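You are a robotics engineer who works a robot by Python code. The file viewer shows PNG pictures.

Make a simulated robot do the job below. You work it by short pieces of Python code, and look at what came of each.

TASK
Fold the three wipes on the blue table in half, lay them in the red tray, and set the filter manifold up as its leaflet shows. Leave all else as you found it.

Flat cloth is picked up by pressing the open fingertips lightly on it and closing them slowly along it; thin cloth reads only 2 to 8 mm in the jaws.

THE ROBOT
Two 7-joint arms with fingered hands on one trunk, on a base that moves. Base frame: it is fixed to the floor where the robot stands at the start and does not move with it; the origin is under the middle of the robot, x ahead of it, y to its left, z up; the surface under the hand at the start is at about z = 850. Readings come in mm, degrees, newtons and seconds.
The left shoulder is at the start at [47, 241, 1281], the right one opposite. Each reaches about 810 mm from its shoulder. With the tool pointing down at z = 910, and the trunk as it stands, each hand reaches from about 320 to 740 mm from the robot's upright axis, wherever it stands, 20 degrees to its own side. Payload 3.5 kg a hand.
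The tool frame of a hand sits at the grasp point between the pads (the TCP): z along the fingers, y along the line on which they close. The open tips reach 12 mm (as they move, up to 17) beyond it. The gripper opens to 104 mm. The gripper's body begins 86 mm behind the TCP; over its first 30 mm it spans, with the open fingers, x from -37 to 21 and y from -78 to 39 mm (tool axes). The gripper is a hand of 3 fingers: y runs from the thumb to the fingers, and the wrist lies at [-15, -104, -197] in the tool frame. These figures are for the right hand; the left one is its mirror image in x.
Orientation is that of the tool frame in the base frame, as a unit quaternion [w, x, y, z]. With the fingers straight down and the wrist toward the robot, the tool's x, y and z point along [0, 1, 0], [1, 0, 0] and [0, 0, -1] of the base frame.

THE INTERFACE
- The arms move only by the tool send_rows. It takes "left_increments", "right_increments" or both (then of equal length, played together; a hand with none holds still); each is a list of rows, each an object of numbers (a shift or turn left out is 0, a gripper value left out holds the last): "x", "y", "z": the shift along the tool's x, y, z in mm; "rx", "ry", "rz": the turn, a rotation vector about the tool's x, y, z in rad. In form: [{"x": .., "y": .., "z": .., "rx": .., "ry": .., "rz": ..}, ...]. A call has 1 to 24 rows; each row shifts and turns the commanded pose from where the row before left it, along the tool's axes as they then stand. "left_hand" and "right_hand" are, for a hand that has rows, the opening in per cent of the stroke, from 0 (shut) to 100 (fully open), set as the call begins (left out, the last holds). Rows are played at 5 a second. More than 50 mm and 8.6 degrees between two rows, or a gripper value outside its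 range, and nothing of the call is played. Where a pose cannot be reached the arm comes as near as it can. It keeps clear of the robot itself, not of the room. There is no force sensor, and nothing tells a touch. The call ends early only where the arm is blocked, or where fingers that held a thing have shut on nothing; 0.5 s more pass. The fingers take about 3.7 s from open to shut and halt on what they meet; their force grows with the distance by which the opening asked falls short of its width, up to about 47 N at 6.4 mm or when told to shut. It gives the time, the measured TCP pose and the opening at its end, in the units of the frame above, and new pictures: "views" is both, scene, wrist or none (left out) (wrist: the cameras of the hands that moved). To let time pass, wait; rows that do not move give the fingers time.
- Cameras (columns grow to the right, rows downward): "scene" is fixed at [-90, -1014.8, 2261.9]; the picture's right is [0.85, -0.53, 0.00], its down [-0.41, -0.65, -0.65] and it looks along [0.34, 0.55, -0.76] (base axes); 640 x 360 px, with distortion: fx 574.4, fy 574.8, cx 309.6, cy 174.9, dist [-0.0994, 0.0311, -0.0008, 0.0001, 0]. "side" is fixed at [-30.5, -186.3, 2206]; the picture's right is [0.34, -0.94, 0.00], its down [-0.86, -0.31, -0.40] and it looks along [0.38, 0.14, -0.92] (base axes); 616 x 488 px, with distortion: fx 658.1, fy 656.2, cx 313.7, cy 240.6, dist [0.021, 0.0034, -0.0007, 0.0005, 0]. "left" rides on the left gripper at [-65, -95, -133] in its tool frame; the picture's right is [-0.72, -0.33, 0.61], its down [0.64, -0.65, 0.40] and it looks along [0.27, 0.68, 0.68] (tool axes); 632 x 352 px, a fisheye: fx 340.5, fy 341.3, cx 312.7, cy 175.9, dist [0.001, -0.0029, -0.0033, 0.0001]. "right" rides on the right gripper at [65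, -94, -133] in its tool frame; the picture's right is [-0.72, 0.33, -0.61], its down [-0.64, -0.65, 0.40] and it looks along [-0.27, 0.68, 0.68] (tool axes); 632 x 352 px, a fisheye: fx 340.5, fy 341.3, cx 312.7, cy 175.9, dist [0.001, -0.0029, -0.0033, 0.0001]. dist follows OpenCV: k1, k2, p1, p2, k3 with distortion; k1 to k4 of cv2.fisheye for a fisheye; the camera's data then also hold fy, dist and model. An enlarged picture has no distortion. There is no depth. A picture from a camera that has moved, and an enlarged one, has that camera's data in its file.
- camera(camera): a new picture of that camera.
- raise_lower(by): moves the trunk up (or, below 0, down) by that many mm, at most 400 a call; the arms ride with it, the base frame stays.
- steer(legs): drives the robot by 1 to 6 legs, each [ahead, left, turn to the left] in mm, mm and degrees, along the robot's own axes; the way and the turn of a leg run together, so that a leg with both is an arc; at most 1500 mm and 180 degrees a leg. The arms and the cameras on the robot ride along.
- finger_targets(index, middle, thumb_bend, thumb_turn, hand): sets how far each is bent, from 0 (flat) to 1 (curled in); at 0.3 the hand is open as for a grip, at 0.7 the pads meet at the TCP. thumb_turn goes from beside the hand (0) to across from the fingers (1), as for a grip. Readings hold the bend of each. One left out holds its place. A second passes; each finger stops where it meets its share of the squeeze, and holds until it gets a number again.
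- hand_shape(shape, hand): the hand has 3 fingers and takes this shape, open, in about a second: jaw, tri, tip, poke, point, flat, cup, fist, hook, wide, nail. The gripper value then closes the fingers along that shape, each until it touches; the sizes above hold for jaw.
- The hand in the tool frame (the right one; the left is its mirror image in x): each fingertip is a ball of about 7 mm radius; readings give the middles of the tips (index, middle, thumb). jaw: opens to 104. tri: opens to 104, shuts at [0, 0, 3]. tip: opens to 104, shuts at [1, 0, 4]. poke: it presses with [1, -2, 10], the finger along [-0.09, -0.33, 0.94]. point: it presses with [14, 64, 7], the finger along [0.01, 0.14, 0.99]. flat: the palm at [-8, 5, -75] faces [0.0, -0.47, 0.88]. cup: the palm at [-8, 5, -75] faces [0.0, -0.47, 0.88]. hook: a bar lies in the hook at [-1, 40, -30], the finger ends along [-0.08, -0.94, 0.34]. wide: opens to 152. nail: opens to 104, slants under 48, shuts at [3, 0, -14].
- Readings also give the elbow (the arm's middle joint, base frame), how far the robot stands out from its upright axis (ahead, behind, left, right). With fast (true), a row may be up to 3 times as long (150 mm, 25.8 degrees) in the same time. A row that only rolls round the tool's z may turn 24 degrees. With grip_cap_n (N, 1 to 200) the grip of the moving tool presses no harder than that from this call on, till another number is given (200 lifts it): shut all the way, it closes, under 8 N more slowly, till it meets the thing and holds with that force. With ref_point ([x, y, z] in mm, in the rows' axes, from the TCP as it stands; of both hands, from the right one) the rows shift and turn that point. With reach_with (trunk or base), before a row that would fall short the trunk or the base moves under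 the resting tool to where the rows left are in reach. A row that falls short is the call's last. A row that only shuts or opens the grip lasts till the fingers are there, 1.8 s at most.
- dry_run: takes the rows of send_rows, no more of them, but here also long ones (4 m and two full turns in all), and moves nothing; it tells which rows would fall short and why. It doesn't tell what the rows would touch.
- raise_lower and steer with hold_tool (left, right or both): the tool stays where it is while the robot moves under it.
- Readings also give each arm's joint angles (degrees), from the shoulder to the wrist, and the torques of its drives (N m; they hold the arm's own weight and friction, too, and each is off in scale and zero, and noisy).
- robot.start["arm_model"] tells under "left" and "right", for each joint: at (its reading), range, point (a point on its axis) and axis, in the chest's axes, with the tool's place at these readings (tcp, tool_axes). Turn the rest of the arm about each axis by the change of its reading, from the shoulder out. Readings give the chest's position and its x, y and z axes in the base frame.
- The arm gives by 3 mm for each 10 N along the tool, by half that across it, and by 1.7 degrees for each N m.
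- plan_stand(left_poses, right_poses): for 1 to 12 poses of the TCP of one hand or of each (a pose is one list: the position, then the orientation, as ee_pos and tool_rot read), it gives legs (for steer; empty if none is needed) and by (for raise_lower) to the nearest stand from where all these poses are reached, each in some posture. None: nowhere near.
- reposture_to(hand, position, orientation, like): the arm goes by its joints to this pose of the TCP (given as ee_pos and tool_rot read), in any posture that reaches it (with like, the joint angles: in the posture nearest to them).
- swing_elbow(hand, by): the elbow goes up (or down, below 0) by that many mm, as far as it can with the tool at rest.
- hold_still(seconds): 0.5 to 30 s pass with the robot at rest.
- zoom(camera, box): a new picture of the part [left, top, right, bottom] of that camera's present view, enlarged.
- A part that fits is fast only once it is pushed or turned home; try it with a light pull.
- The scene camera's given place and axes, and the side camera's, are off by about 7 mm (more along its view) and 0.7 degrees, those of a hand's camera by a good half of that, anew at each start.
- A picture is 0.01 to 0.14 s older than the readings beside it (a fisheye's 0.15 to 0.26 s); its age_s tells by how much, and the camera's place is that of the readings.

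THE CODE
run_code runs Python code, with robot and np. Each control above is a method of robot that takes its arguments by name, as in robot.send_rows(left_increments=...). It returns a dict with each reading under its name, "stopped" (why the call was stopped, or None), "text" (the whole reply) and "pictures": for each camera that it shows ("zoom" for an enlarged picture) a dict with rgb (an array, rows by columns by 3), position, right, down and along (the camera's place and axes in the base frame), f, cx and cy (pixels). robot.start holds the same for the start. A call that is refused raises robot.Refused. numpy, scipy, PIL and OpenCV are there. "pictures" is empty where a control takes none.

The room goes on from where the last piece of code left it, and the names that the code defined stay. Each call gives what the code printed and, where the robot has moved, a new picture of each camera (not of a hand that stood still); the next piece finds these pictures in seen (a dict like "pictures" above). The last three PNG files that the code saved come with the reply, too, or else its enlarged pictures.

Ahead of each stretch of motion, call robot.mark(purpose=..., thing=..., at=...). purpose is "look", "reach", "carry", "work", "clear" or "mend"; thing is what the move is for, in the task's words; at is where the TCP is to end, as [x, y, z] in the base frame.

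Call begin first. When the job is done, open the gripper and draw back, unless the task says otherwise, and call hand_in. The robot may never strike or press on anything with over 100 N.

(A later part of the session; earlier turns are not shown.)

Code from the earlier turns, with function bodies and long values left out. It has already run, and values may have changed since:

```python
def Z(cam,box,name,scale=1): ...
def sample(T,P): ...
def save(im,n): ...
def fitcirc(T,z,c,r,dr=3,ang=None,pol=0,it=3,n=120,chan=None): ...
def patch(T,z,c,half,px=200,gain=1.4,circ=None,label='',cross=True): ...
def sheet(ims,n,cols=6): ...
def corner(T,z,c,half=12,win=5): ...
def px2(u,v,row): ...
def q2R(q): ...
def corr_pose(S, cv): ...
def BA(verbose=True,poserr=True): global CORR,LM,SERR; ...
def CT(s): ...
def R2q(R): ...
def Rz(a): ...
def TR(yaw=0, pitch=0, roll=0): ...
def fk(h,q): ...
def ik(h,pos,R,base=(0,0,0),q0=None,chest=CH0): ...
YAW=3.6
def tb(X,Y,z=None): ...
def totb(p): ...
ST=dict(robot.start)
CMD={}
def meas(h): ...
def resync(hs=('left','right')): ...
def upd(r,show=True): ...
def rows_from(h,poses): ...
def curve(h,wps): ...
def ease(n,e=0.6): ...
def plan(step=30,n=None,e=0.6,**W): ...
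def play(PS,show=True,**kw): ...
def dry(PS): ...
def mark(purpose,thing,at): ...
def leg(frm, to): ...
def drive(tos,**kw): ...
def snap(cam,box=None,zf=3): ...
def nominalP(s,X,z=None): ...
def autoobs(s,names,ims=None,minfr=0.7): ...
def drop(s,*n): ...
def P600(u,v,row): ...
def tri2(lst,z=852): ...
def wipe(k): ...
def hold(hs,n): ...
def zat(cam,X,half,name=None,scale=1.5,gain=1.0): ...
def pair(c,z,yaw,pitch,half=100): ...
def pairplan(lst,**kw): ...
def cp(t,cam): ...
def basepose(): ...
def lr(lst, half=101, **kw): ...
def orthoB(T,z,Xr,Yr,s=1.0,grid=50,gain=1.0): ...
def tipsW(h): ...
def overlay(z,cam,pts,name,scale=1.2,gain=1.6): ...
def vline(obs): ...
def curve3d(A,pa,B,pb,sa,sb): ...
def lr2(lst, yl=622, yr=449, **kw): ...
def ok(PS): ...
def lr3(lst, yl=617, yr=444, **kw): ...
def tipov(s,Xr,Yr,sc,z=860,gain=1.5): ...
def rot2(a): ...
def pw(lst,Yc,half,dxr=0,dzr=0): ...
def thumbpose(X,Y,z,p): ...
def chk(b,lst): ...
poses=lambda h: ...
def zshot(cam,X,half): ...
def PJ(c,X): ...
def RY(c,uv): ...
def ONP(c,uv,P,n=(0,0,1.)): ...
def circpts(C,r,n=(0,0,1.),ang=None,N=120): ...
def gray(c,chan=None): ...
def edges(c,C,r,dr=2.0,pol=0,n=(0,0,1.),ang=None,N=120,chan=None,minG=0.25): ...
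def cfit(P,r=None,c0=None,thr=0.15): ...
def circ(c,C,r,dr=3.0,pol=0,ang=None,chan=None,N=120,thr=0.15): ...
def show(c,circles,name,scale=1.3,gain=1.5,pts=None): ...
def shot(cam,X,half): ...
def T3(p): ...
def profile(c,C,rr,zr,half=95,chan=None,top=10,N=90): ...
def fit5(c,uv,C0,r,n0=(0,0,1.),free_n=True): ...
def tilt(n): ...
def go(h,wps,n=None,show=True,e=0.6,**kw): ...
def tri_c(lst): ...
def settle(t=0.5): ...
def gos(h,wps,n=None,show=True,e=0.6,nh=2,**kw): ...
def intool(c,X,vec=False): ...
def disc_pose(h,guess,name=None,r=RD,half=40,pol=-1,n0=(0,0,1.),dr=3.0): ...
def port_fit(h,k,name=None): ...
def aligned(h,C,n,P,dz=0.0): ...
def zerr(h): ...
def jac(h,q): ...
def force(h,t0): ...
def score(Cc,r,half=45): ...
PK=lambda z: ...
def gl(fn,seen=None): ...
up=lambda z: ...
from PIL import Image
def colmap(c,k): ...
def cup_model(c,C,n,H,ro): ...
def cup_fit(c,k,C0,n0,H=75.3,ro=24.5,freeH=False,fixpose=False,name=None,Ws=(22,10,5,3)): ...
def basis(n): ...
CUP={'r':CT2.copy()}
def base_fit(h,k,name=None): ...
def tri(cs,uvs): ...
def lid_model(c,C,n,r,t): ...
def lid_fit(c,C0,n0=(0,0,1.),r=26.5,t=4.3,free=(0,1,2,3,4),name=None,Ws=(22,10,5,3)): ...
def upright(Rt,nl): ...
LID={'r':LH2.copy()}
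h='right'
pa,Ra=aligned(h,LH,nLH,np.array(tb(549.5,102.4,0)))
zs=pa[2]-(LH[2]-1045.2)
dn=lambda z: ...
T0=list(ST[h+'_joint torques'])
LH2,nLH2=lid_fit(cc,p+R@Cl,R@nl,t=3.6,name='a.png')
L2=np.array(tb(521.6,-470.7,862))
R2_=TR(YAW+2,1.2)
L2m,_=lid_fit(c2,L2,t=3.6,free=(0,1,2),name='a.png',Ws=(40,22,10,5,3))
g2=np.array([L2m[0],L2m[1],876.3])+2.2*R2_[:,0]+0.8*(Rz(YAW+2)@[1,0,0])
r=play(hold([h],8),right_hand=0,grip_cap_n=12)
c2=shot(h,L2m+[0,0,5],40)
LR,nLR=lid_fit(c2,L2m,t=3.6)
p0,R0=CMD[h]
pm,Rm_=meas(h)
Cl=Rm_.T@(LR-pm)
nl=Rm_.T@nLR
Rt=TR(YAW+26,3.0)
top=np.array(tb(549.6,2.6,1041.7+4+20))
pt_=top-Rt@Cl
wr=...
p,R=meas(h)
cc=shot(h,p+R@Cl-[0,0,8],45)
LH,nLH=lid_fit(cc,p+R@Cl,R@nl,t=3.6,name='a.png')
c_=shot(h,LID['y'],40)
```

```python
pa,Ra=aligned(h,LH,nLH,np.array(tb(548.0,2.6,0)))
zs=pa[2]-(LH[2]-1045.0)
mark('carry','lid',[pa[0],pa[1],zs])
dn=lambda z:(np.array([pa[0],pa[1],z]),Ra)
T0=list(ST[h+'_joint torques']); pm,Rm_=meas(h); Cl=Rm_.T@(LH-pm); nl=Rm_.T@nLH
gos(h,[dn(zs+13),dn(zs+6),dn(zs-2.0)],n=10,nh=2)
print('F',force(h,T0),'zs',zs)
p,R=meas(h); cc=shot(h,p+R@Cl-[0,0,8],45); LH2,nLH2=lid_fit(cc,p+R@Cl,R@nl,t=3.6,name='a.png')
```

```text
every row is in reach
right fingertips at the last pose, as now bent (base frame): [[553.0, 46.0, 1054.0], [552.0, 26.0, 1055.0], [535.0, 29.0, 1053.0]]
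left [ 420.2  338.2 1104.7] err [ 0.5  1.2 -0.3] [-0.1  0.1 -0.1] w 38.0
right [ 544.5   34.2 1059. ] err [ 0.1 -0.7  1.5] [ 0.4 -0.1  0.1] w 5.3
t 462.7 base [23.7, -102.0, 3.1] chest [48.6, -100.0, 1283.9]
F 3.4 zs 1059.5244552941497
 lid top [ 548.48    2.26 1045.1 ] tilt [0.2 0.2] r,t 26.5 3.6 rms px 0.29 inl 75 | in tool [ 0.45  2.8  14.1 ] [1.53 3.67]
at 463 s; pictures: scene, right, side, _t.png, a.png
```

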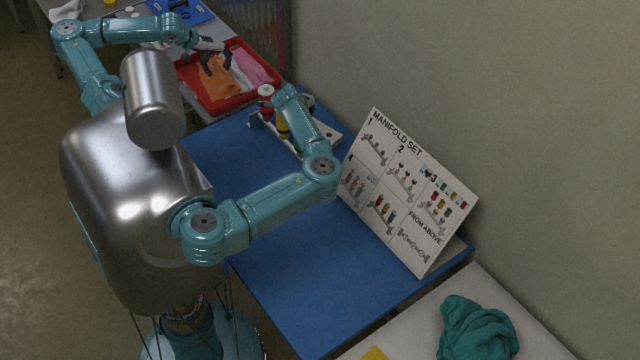

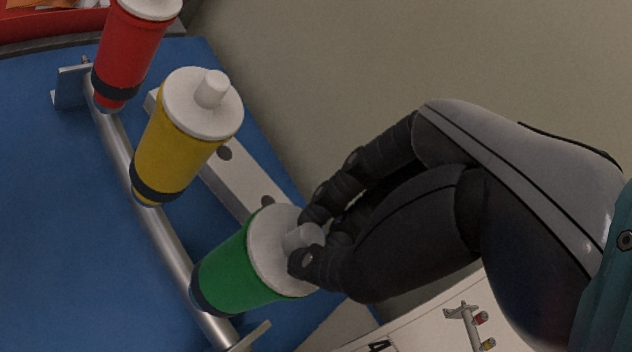

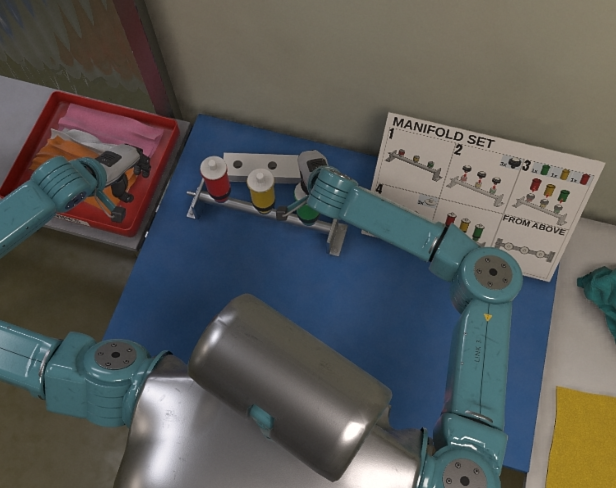

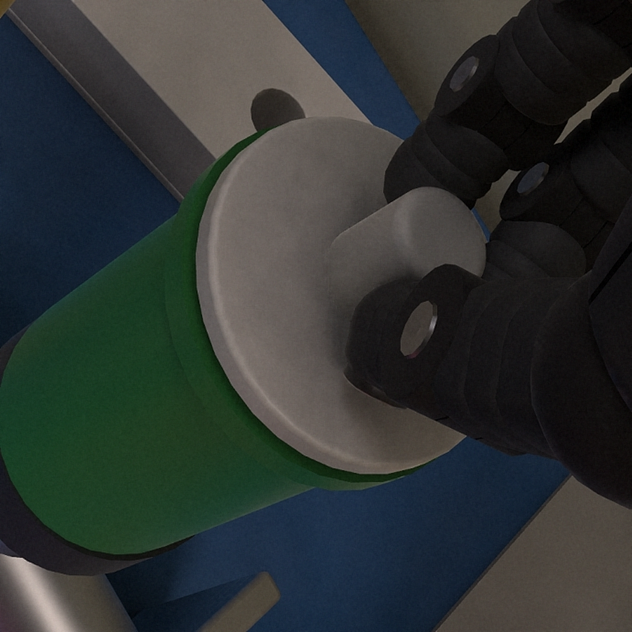

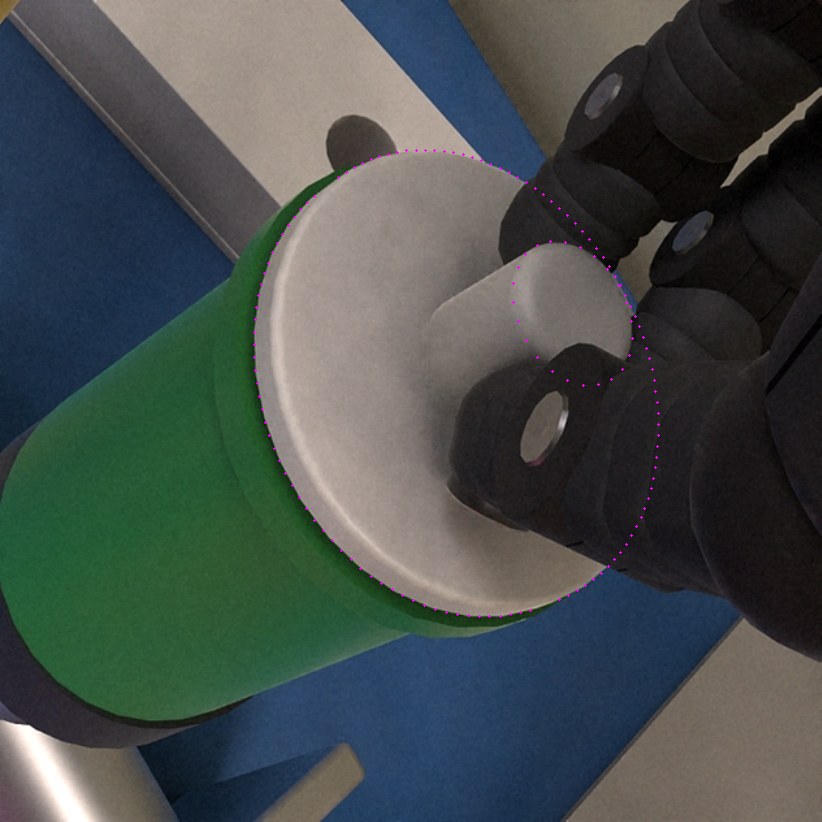

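```python
p0,R0=CMD[h]; restR=np.array(tb(430,-200,1110))
mark('clear','lid',restR)
play(hold([h],3),right_hand=45,show=False)
PSr=plan(n=13,right=[(p0+[0,0,18],R0),(p0+[0,-3,40],R0),(np.array(tb(510,-70,1118)),TR(YAW+21,3)),(restR,TR(YAW+12,4))])['right']
PS={'right':list(PSr)+[PSr[-1]]*2}; PS['left']=[CMD['left']]*len(PS['right'])
assert ok(PS); r=play(PS,left_hand=100,right_hand=100)
zat('scene',tb(560,100,970),120,'a.png',gain=1.5)
zat('side',tb(560,100,970),150,'b.png',gain=1.2)
Z('scene',[160,25,300,125],'c.png',1.5)
```

```text
every row is in reach
left fingertips at the last pose, as now bent (base frame): [[448.0, 332.0, 1102.0], [448.0, 349.0, 1102.0], [393.0, 339.0, 1100.0]]
right fingertips at the last pose, as now bent (base frame): [[470.0, -159.0, 1108.0], [473.0, -176.0, 1108.0], [411.0, -182.0, 1104.0]]
left [ 420.5  338.3 1104.5] err [ 0.8  1.3 -0.5] [-0.1  0.1 -0.1] w 97.0
right [ 441.3 -173.6 1109.4] err [-0.4 -1.  -0.6] [ 0.3 -0.1  0.3] w 99.7
t 467.7 base [23.7, -102.0, 3.1] chest [48.9, -99.9, 1284.0]
at 471 s; pictures: scene, right, left, side, a.png, b.png, c.png
```

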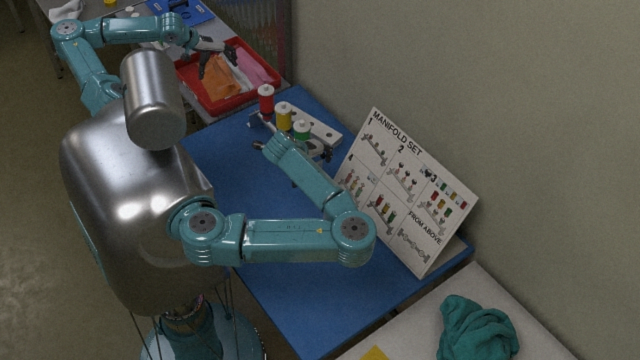

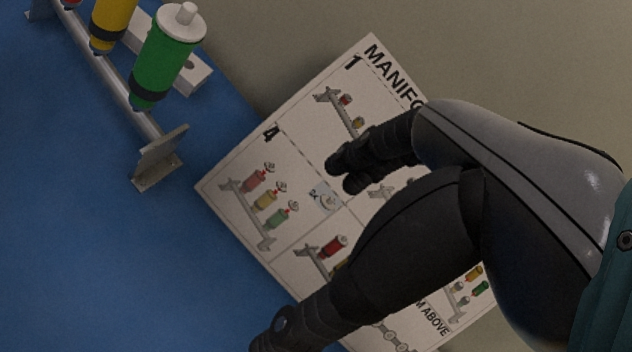

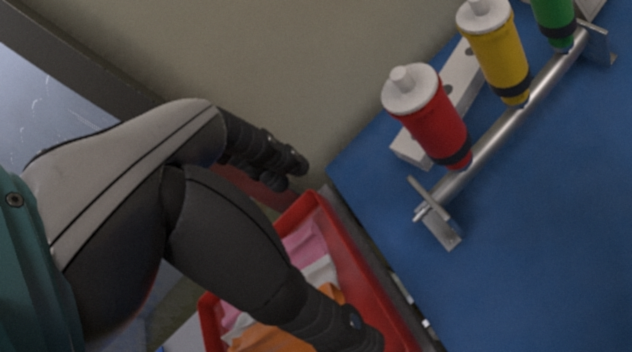

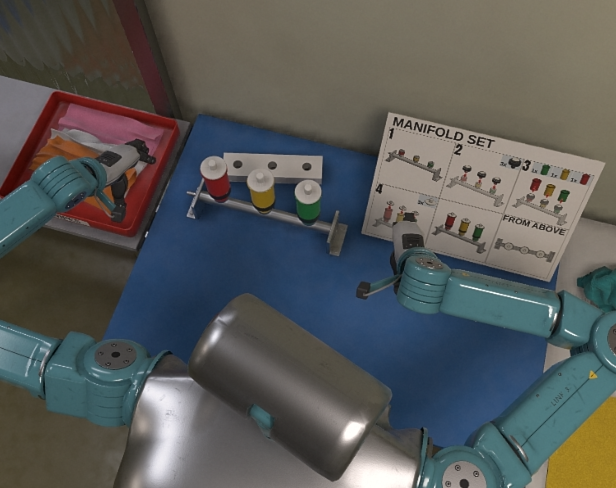

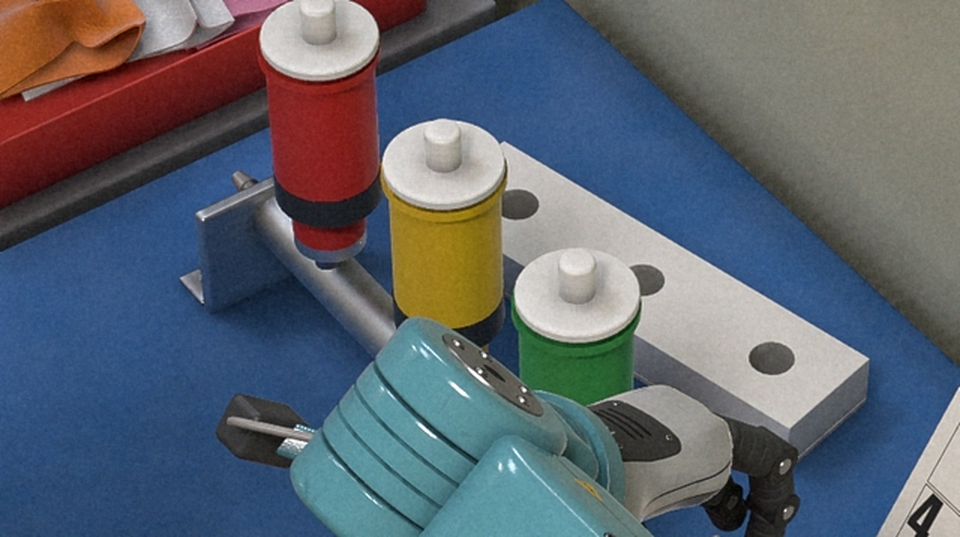

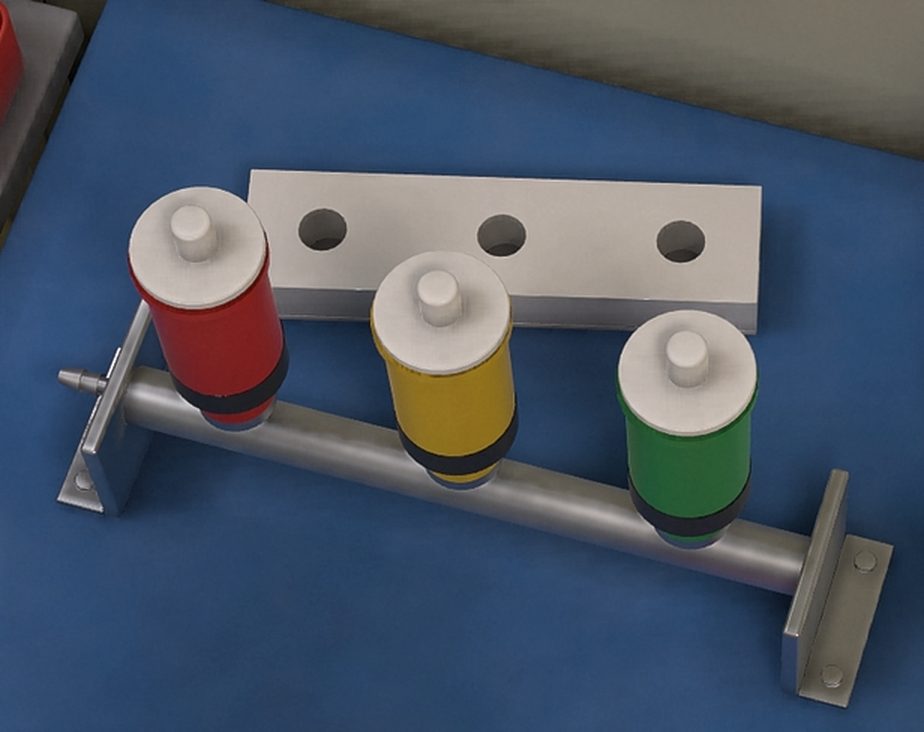

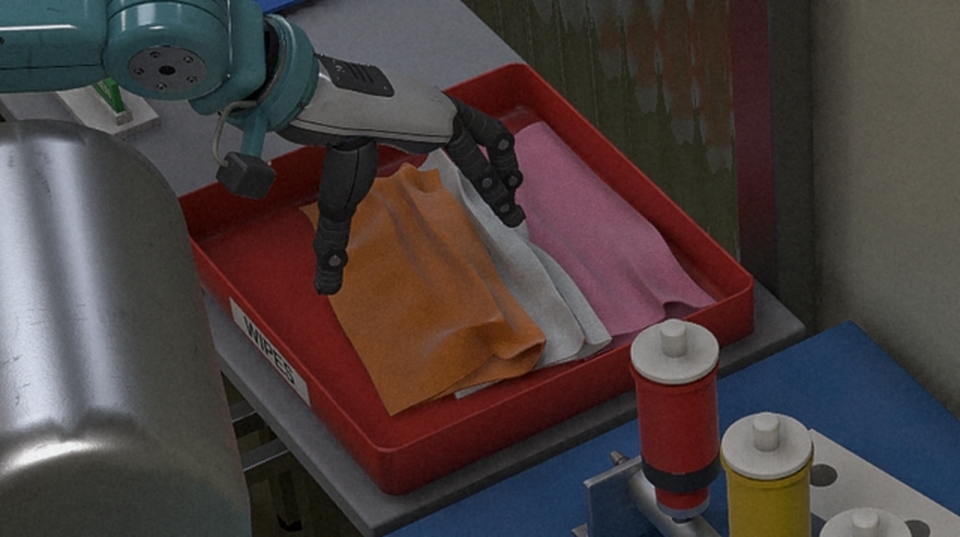

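```python
try:
    c_=shot('right',LH2,32); lid_fit(c_,LH2,t=3.6,Ws=(14,8,5,3))
except Exception as ex: print(ex)
ims=[]
for cam in ('side','scene'):
    a=robot.start['pictures'][cam]['rgb']; b_=robot.camera(camera=cam)['pictures'][cam]['rgb']
    Image.fromarray(np.hstack([a,b_])).save(f'cmp_{cam}.png')
```

```text
lid top [ 549.48    1.84 1044.22] tilt [ 0.05 -0.  ] r,t 26.5 3.6 rms px 0.4 inl 107 | in tool [172.19 155.39  77.28] [0.23 4.17]
at 475 s; pictures: _t.png, cmp_side.png, cmp_scene.png
```

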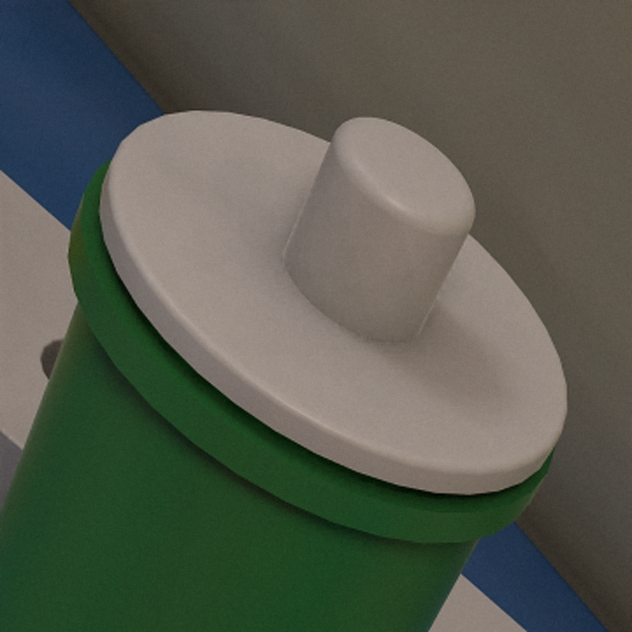

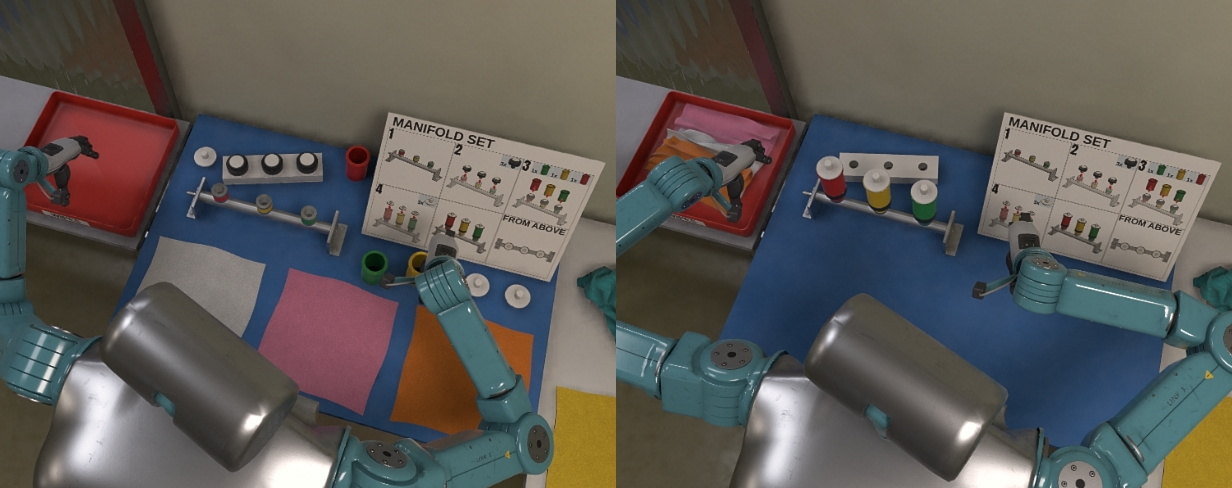

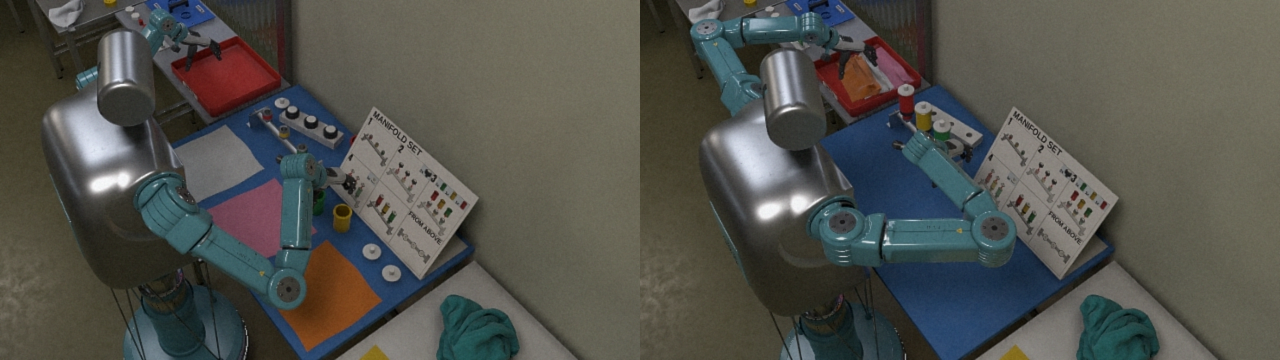

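Request:
hand_in()

```text
Handed in.
```

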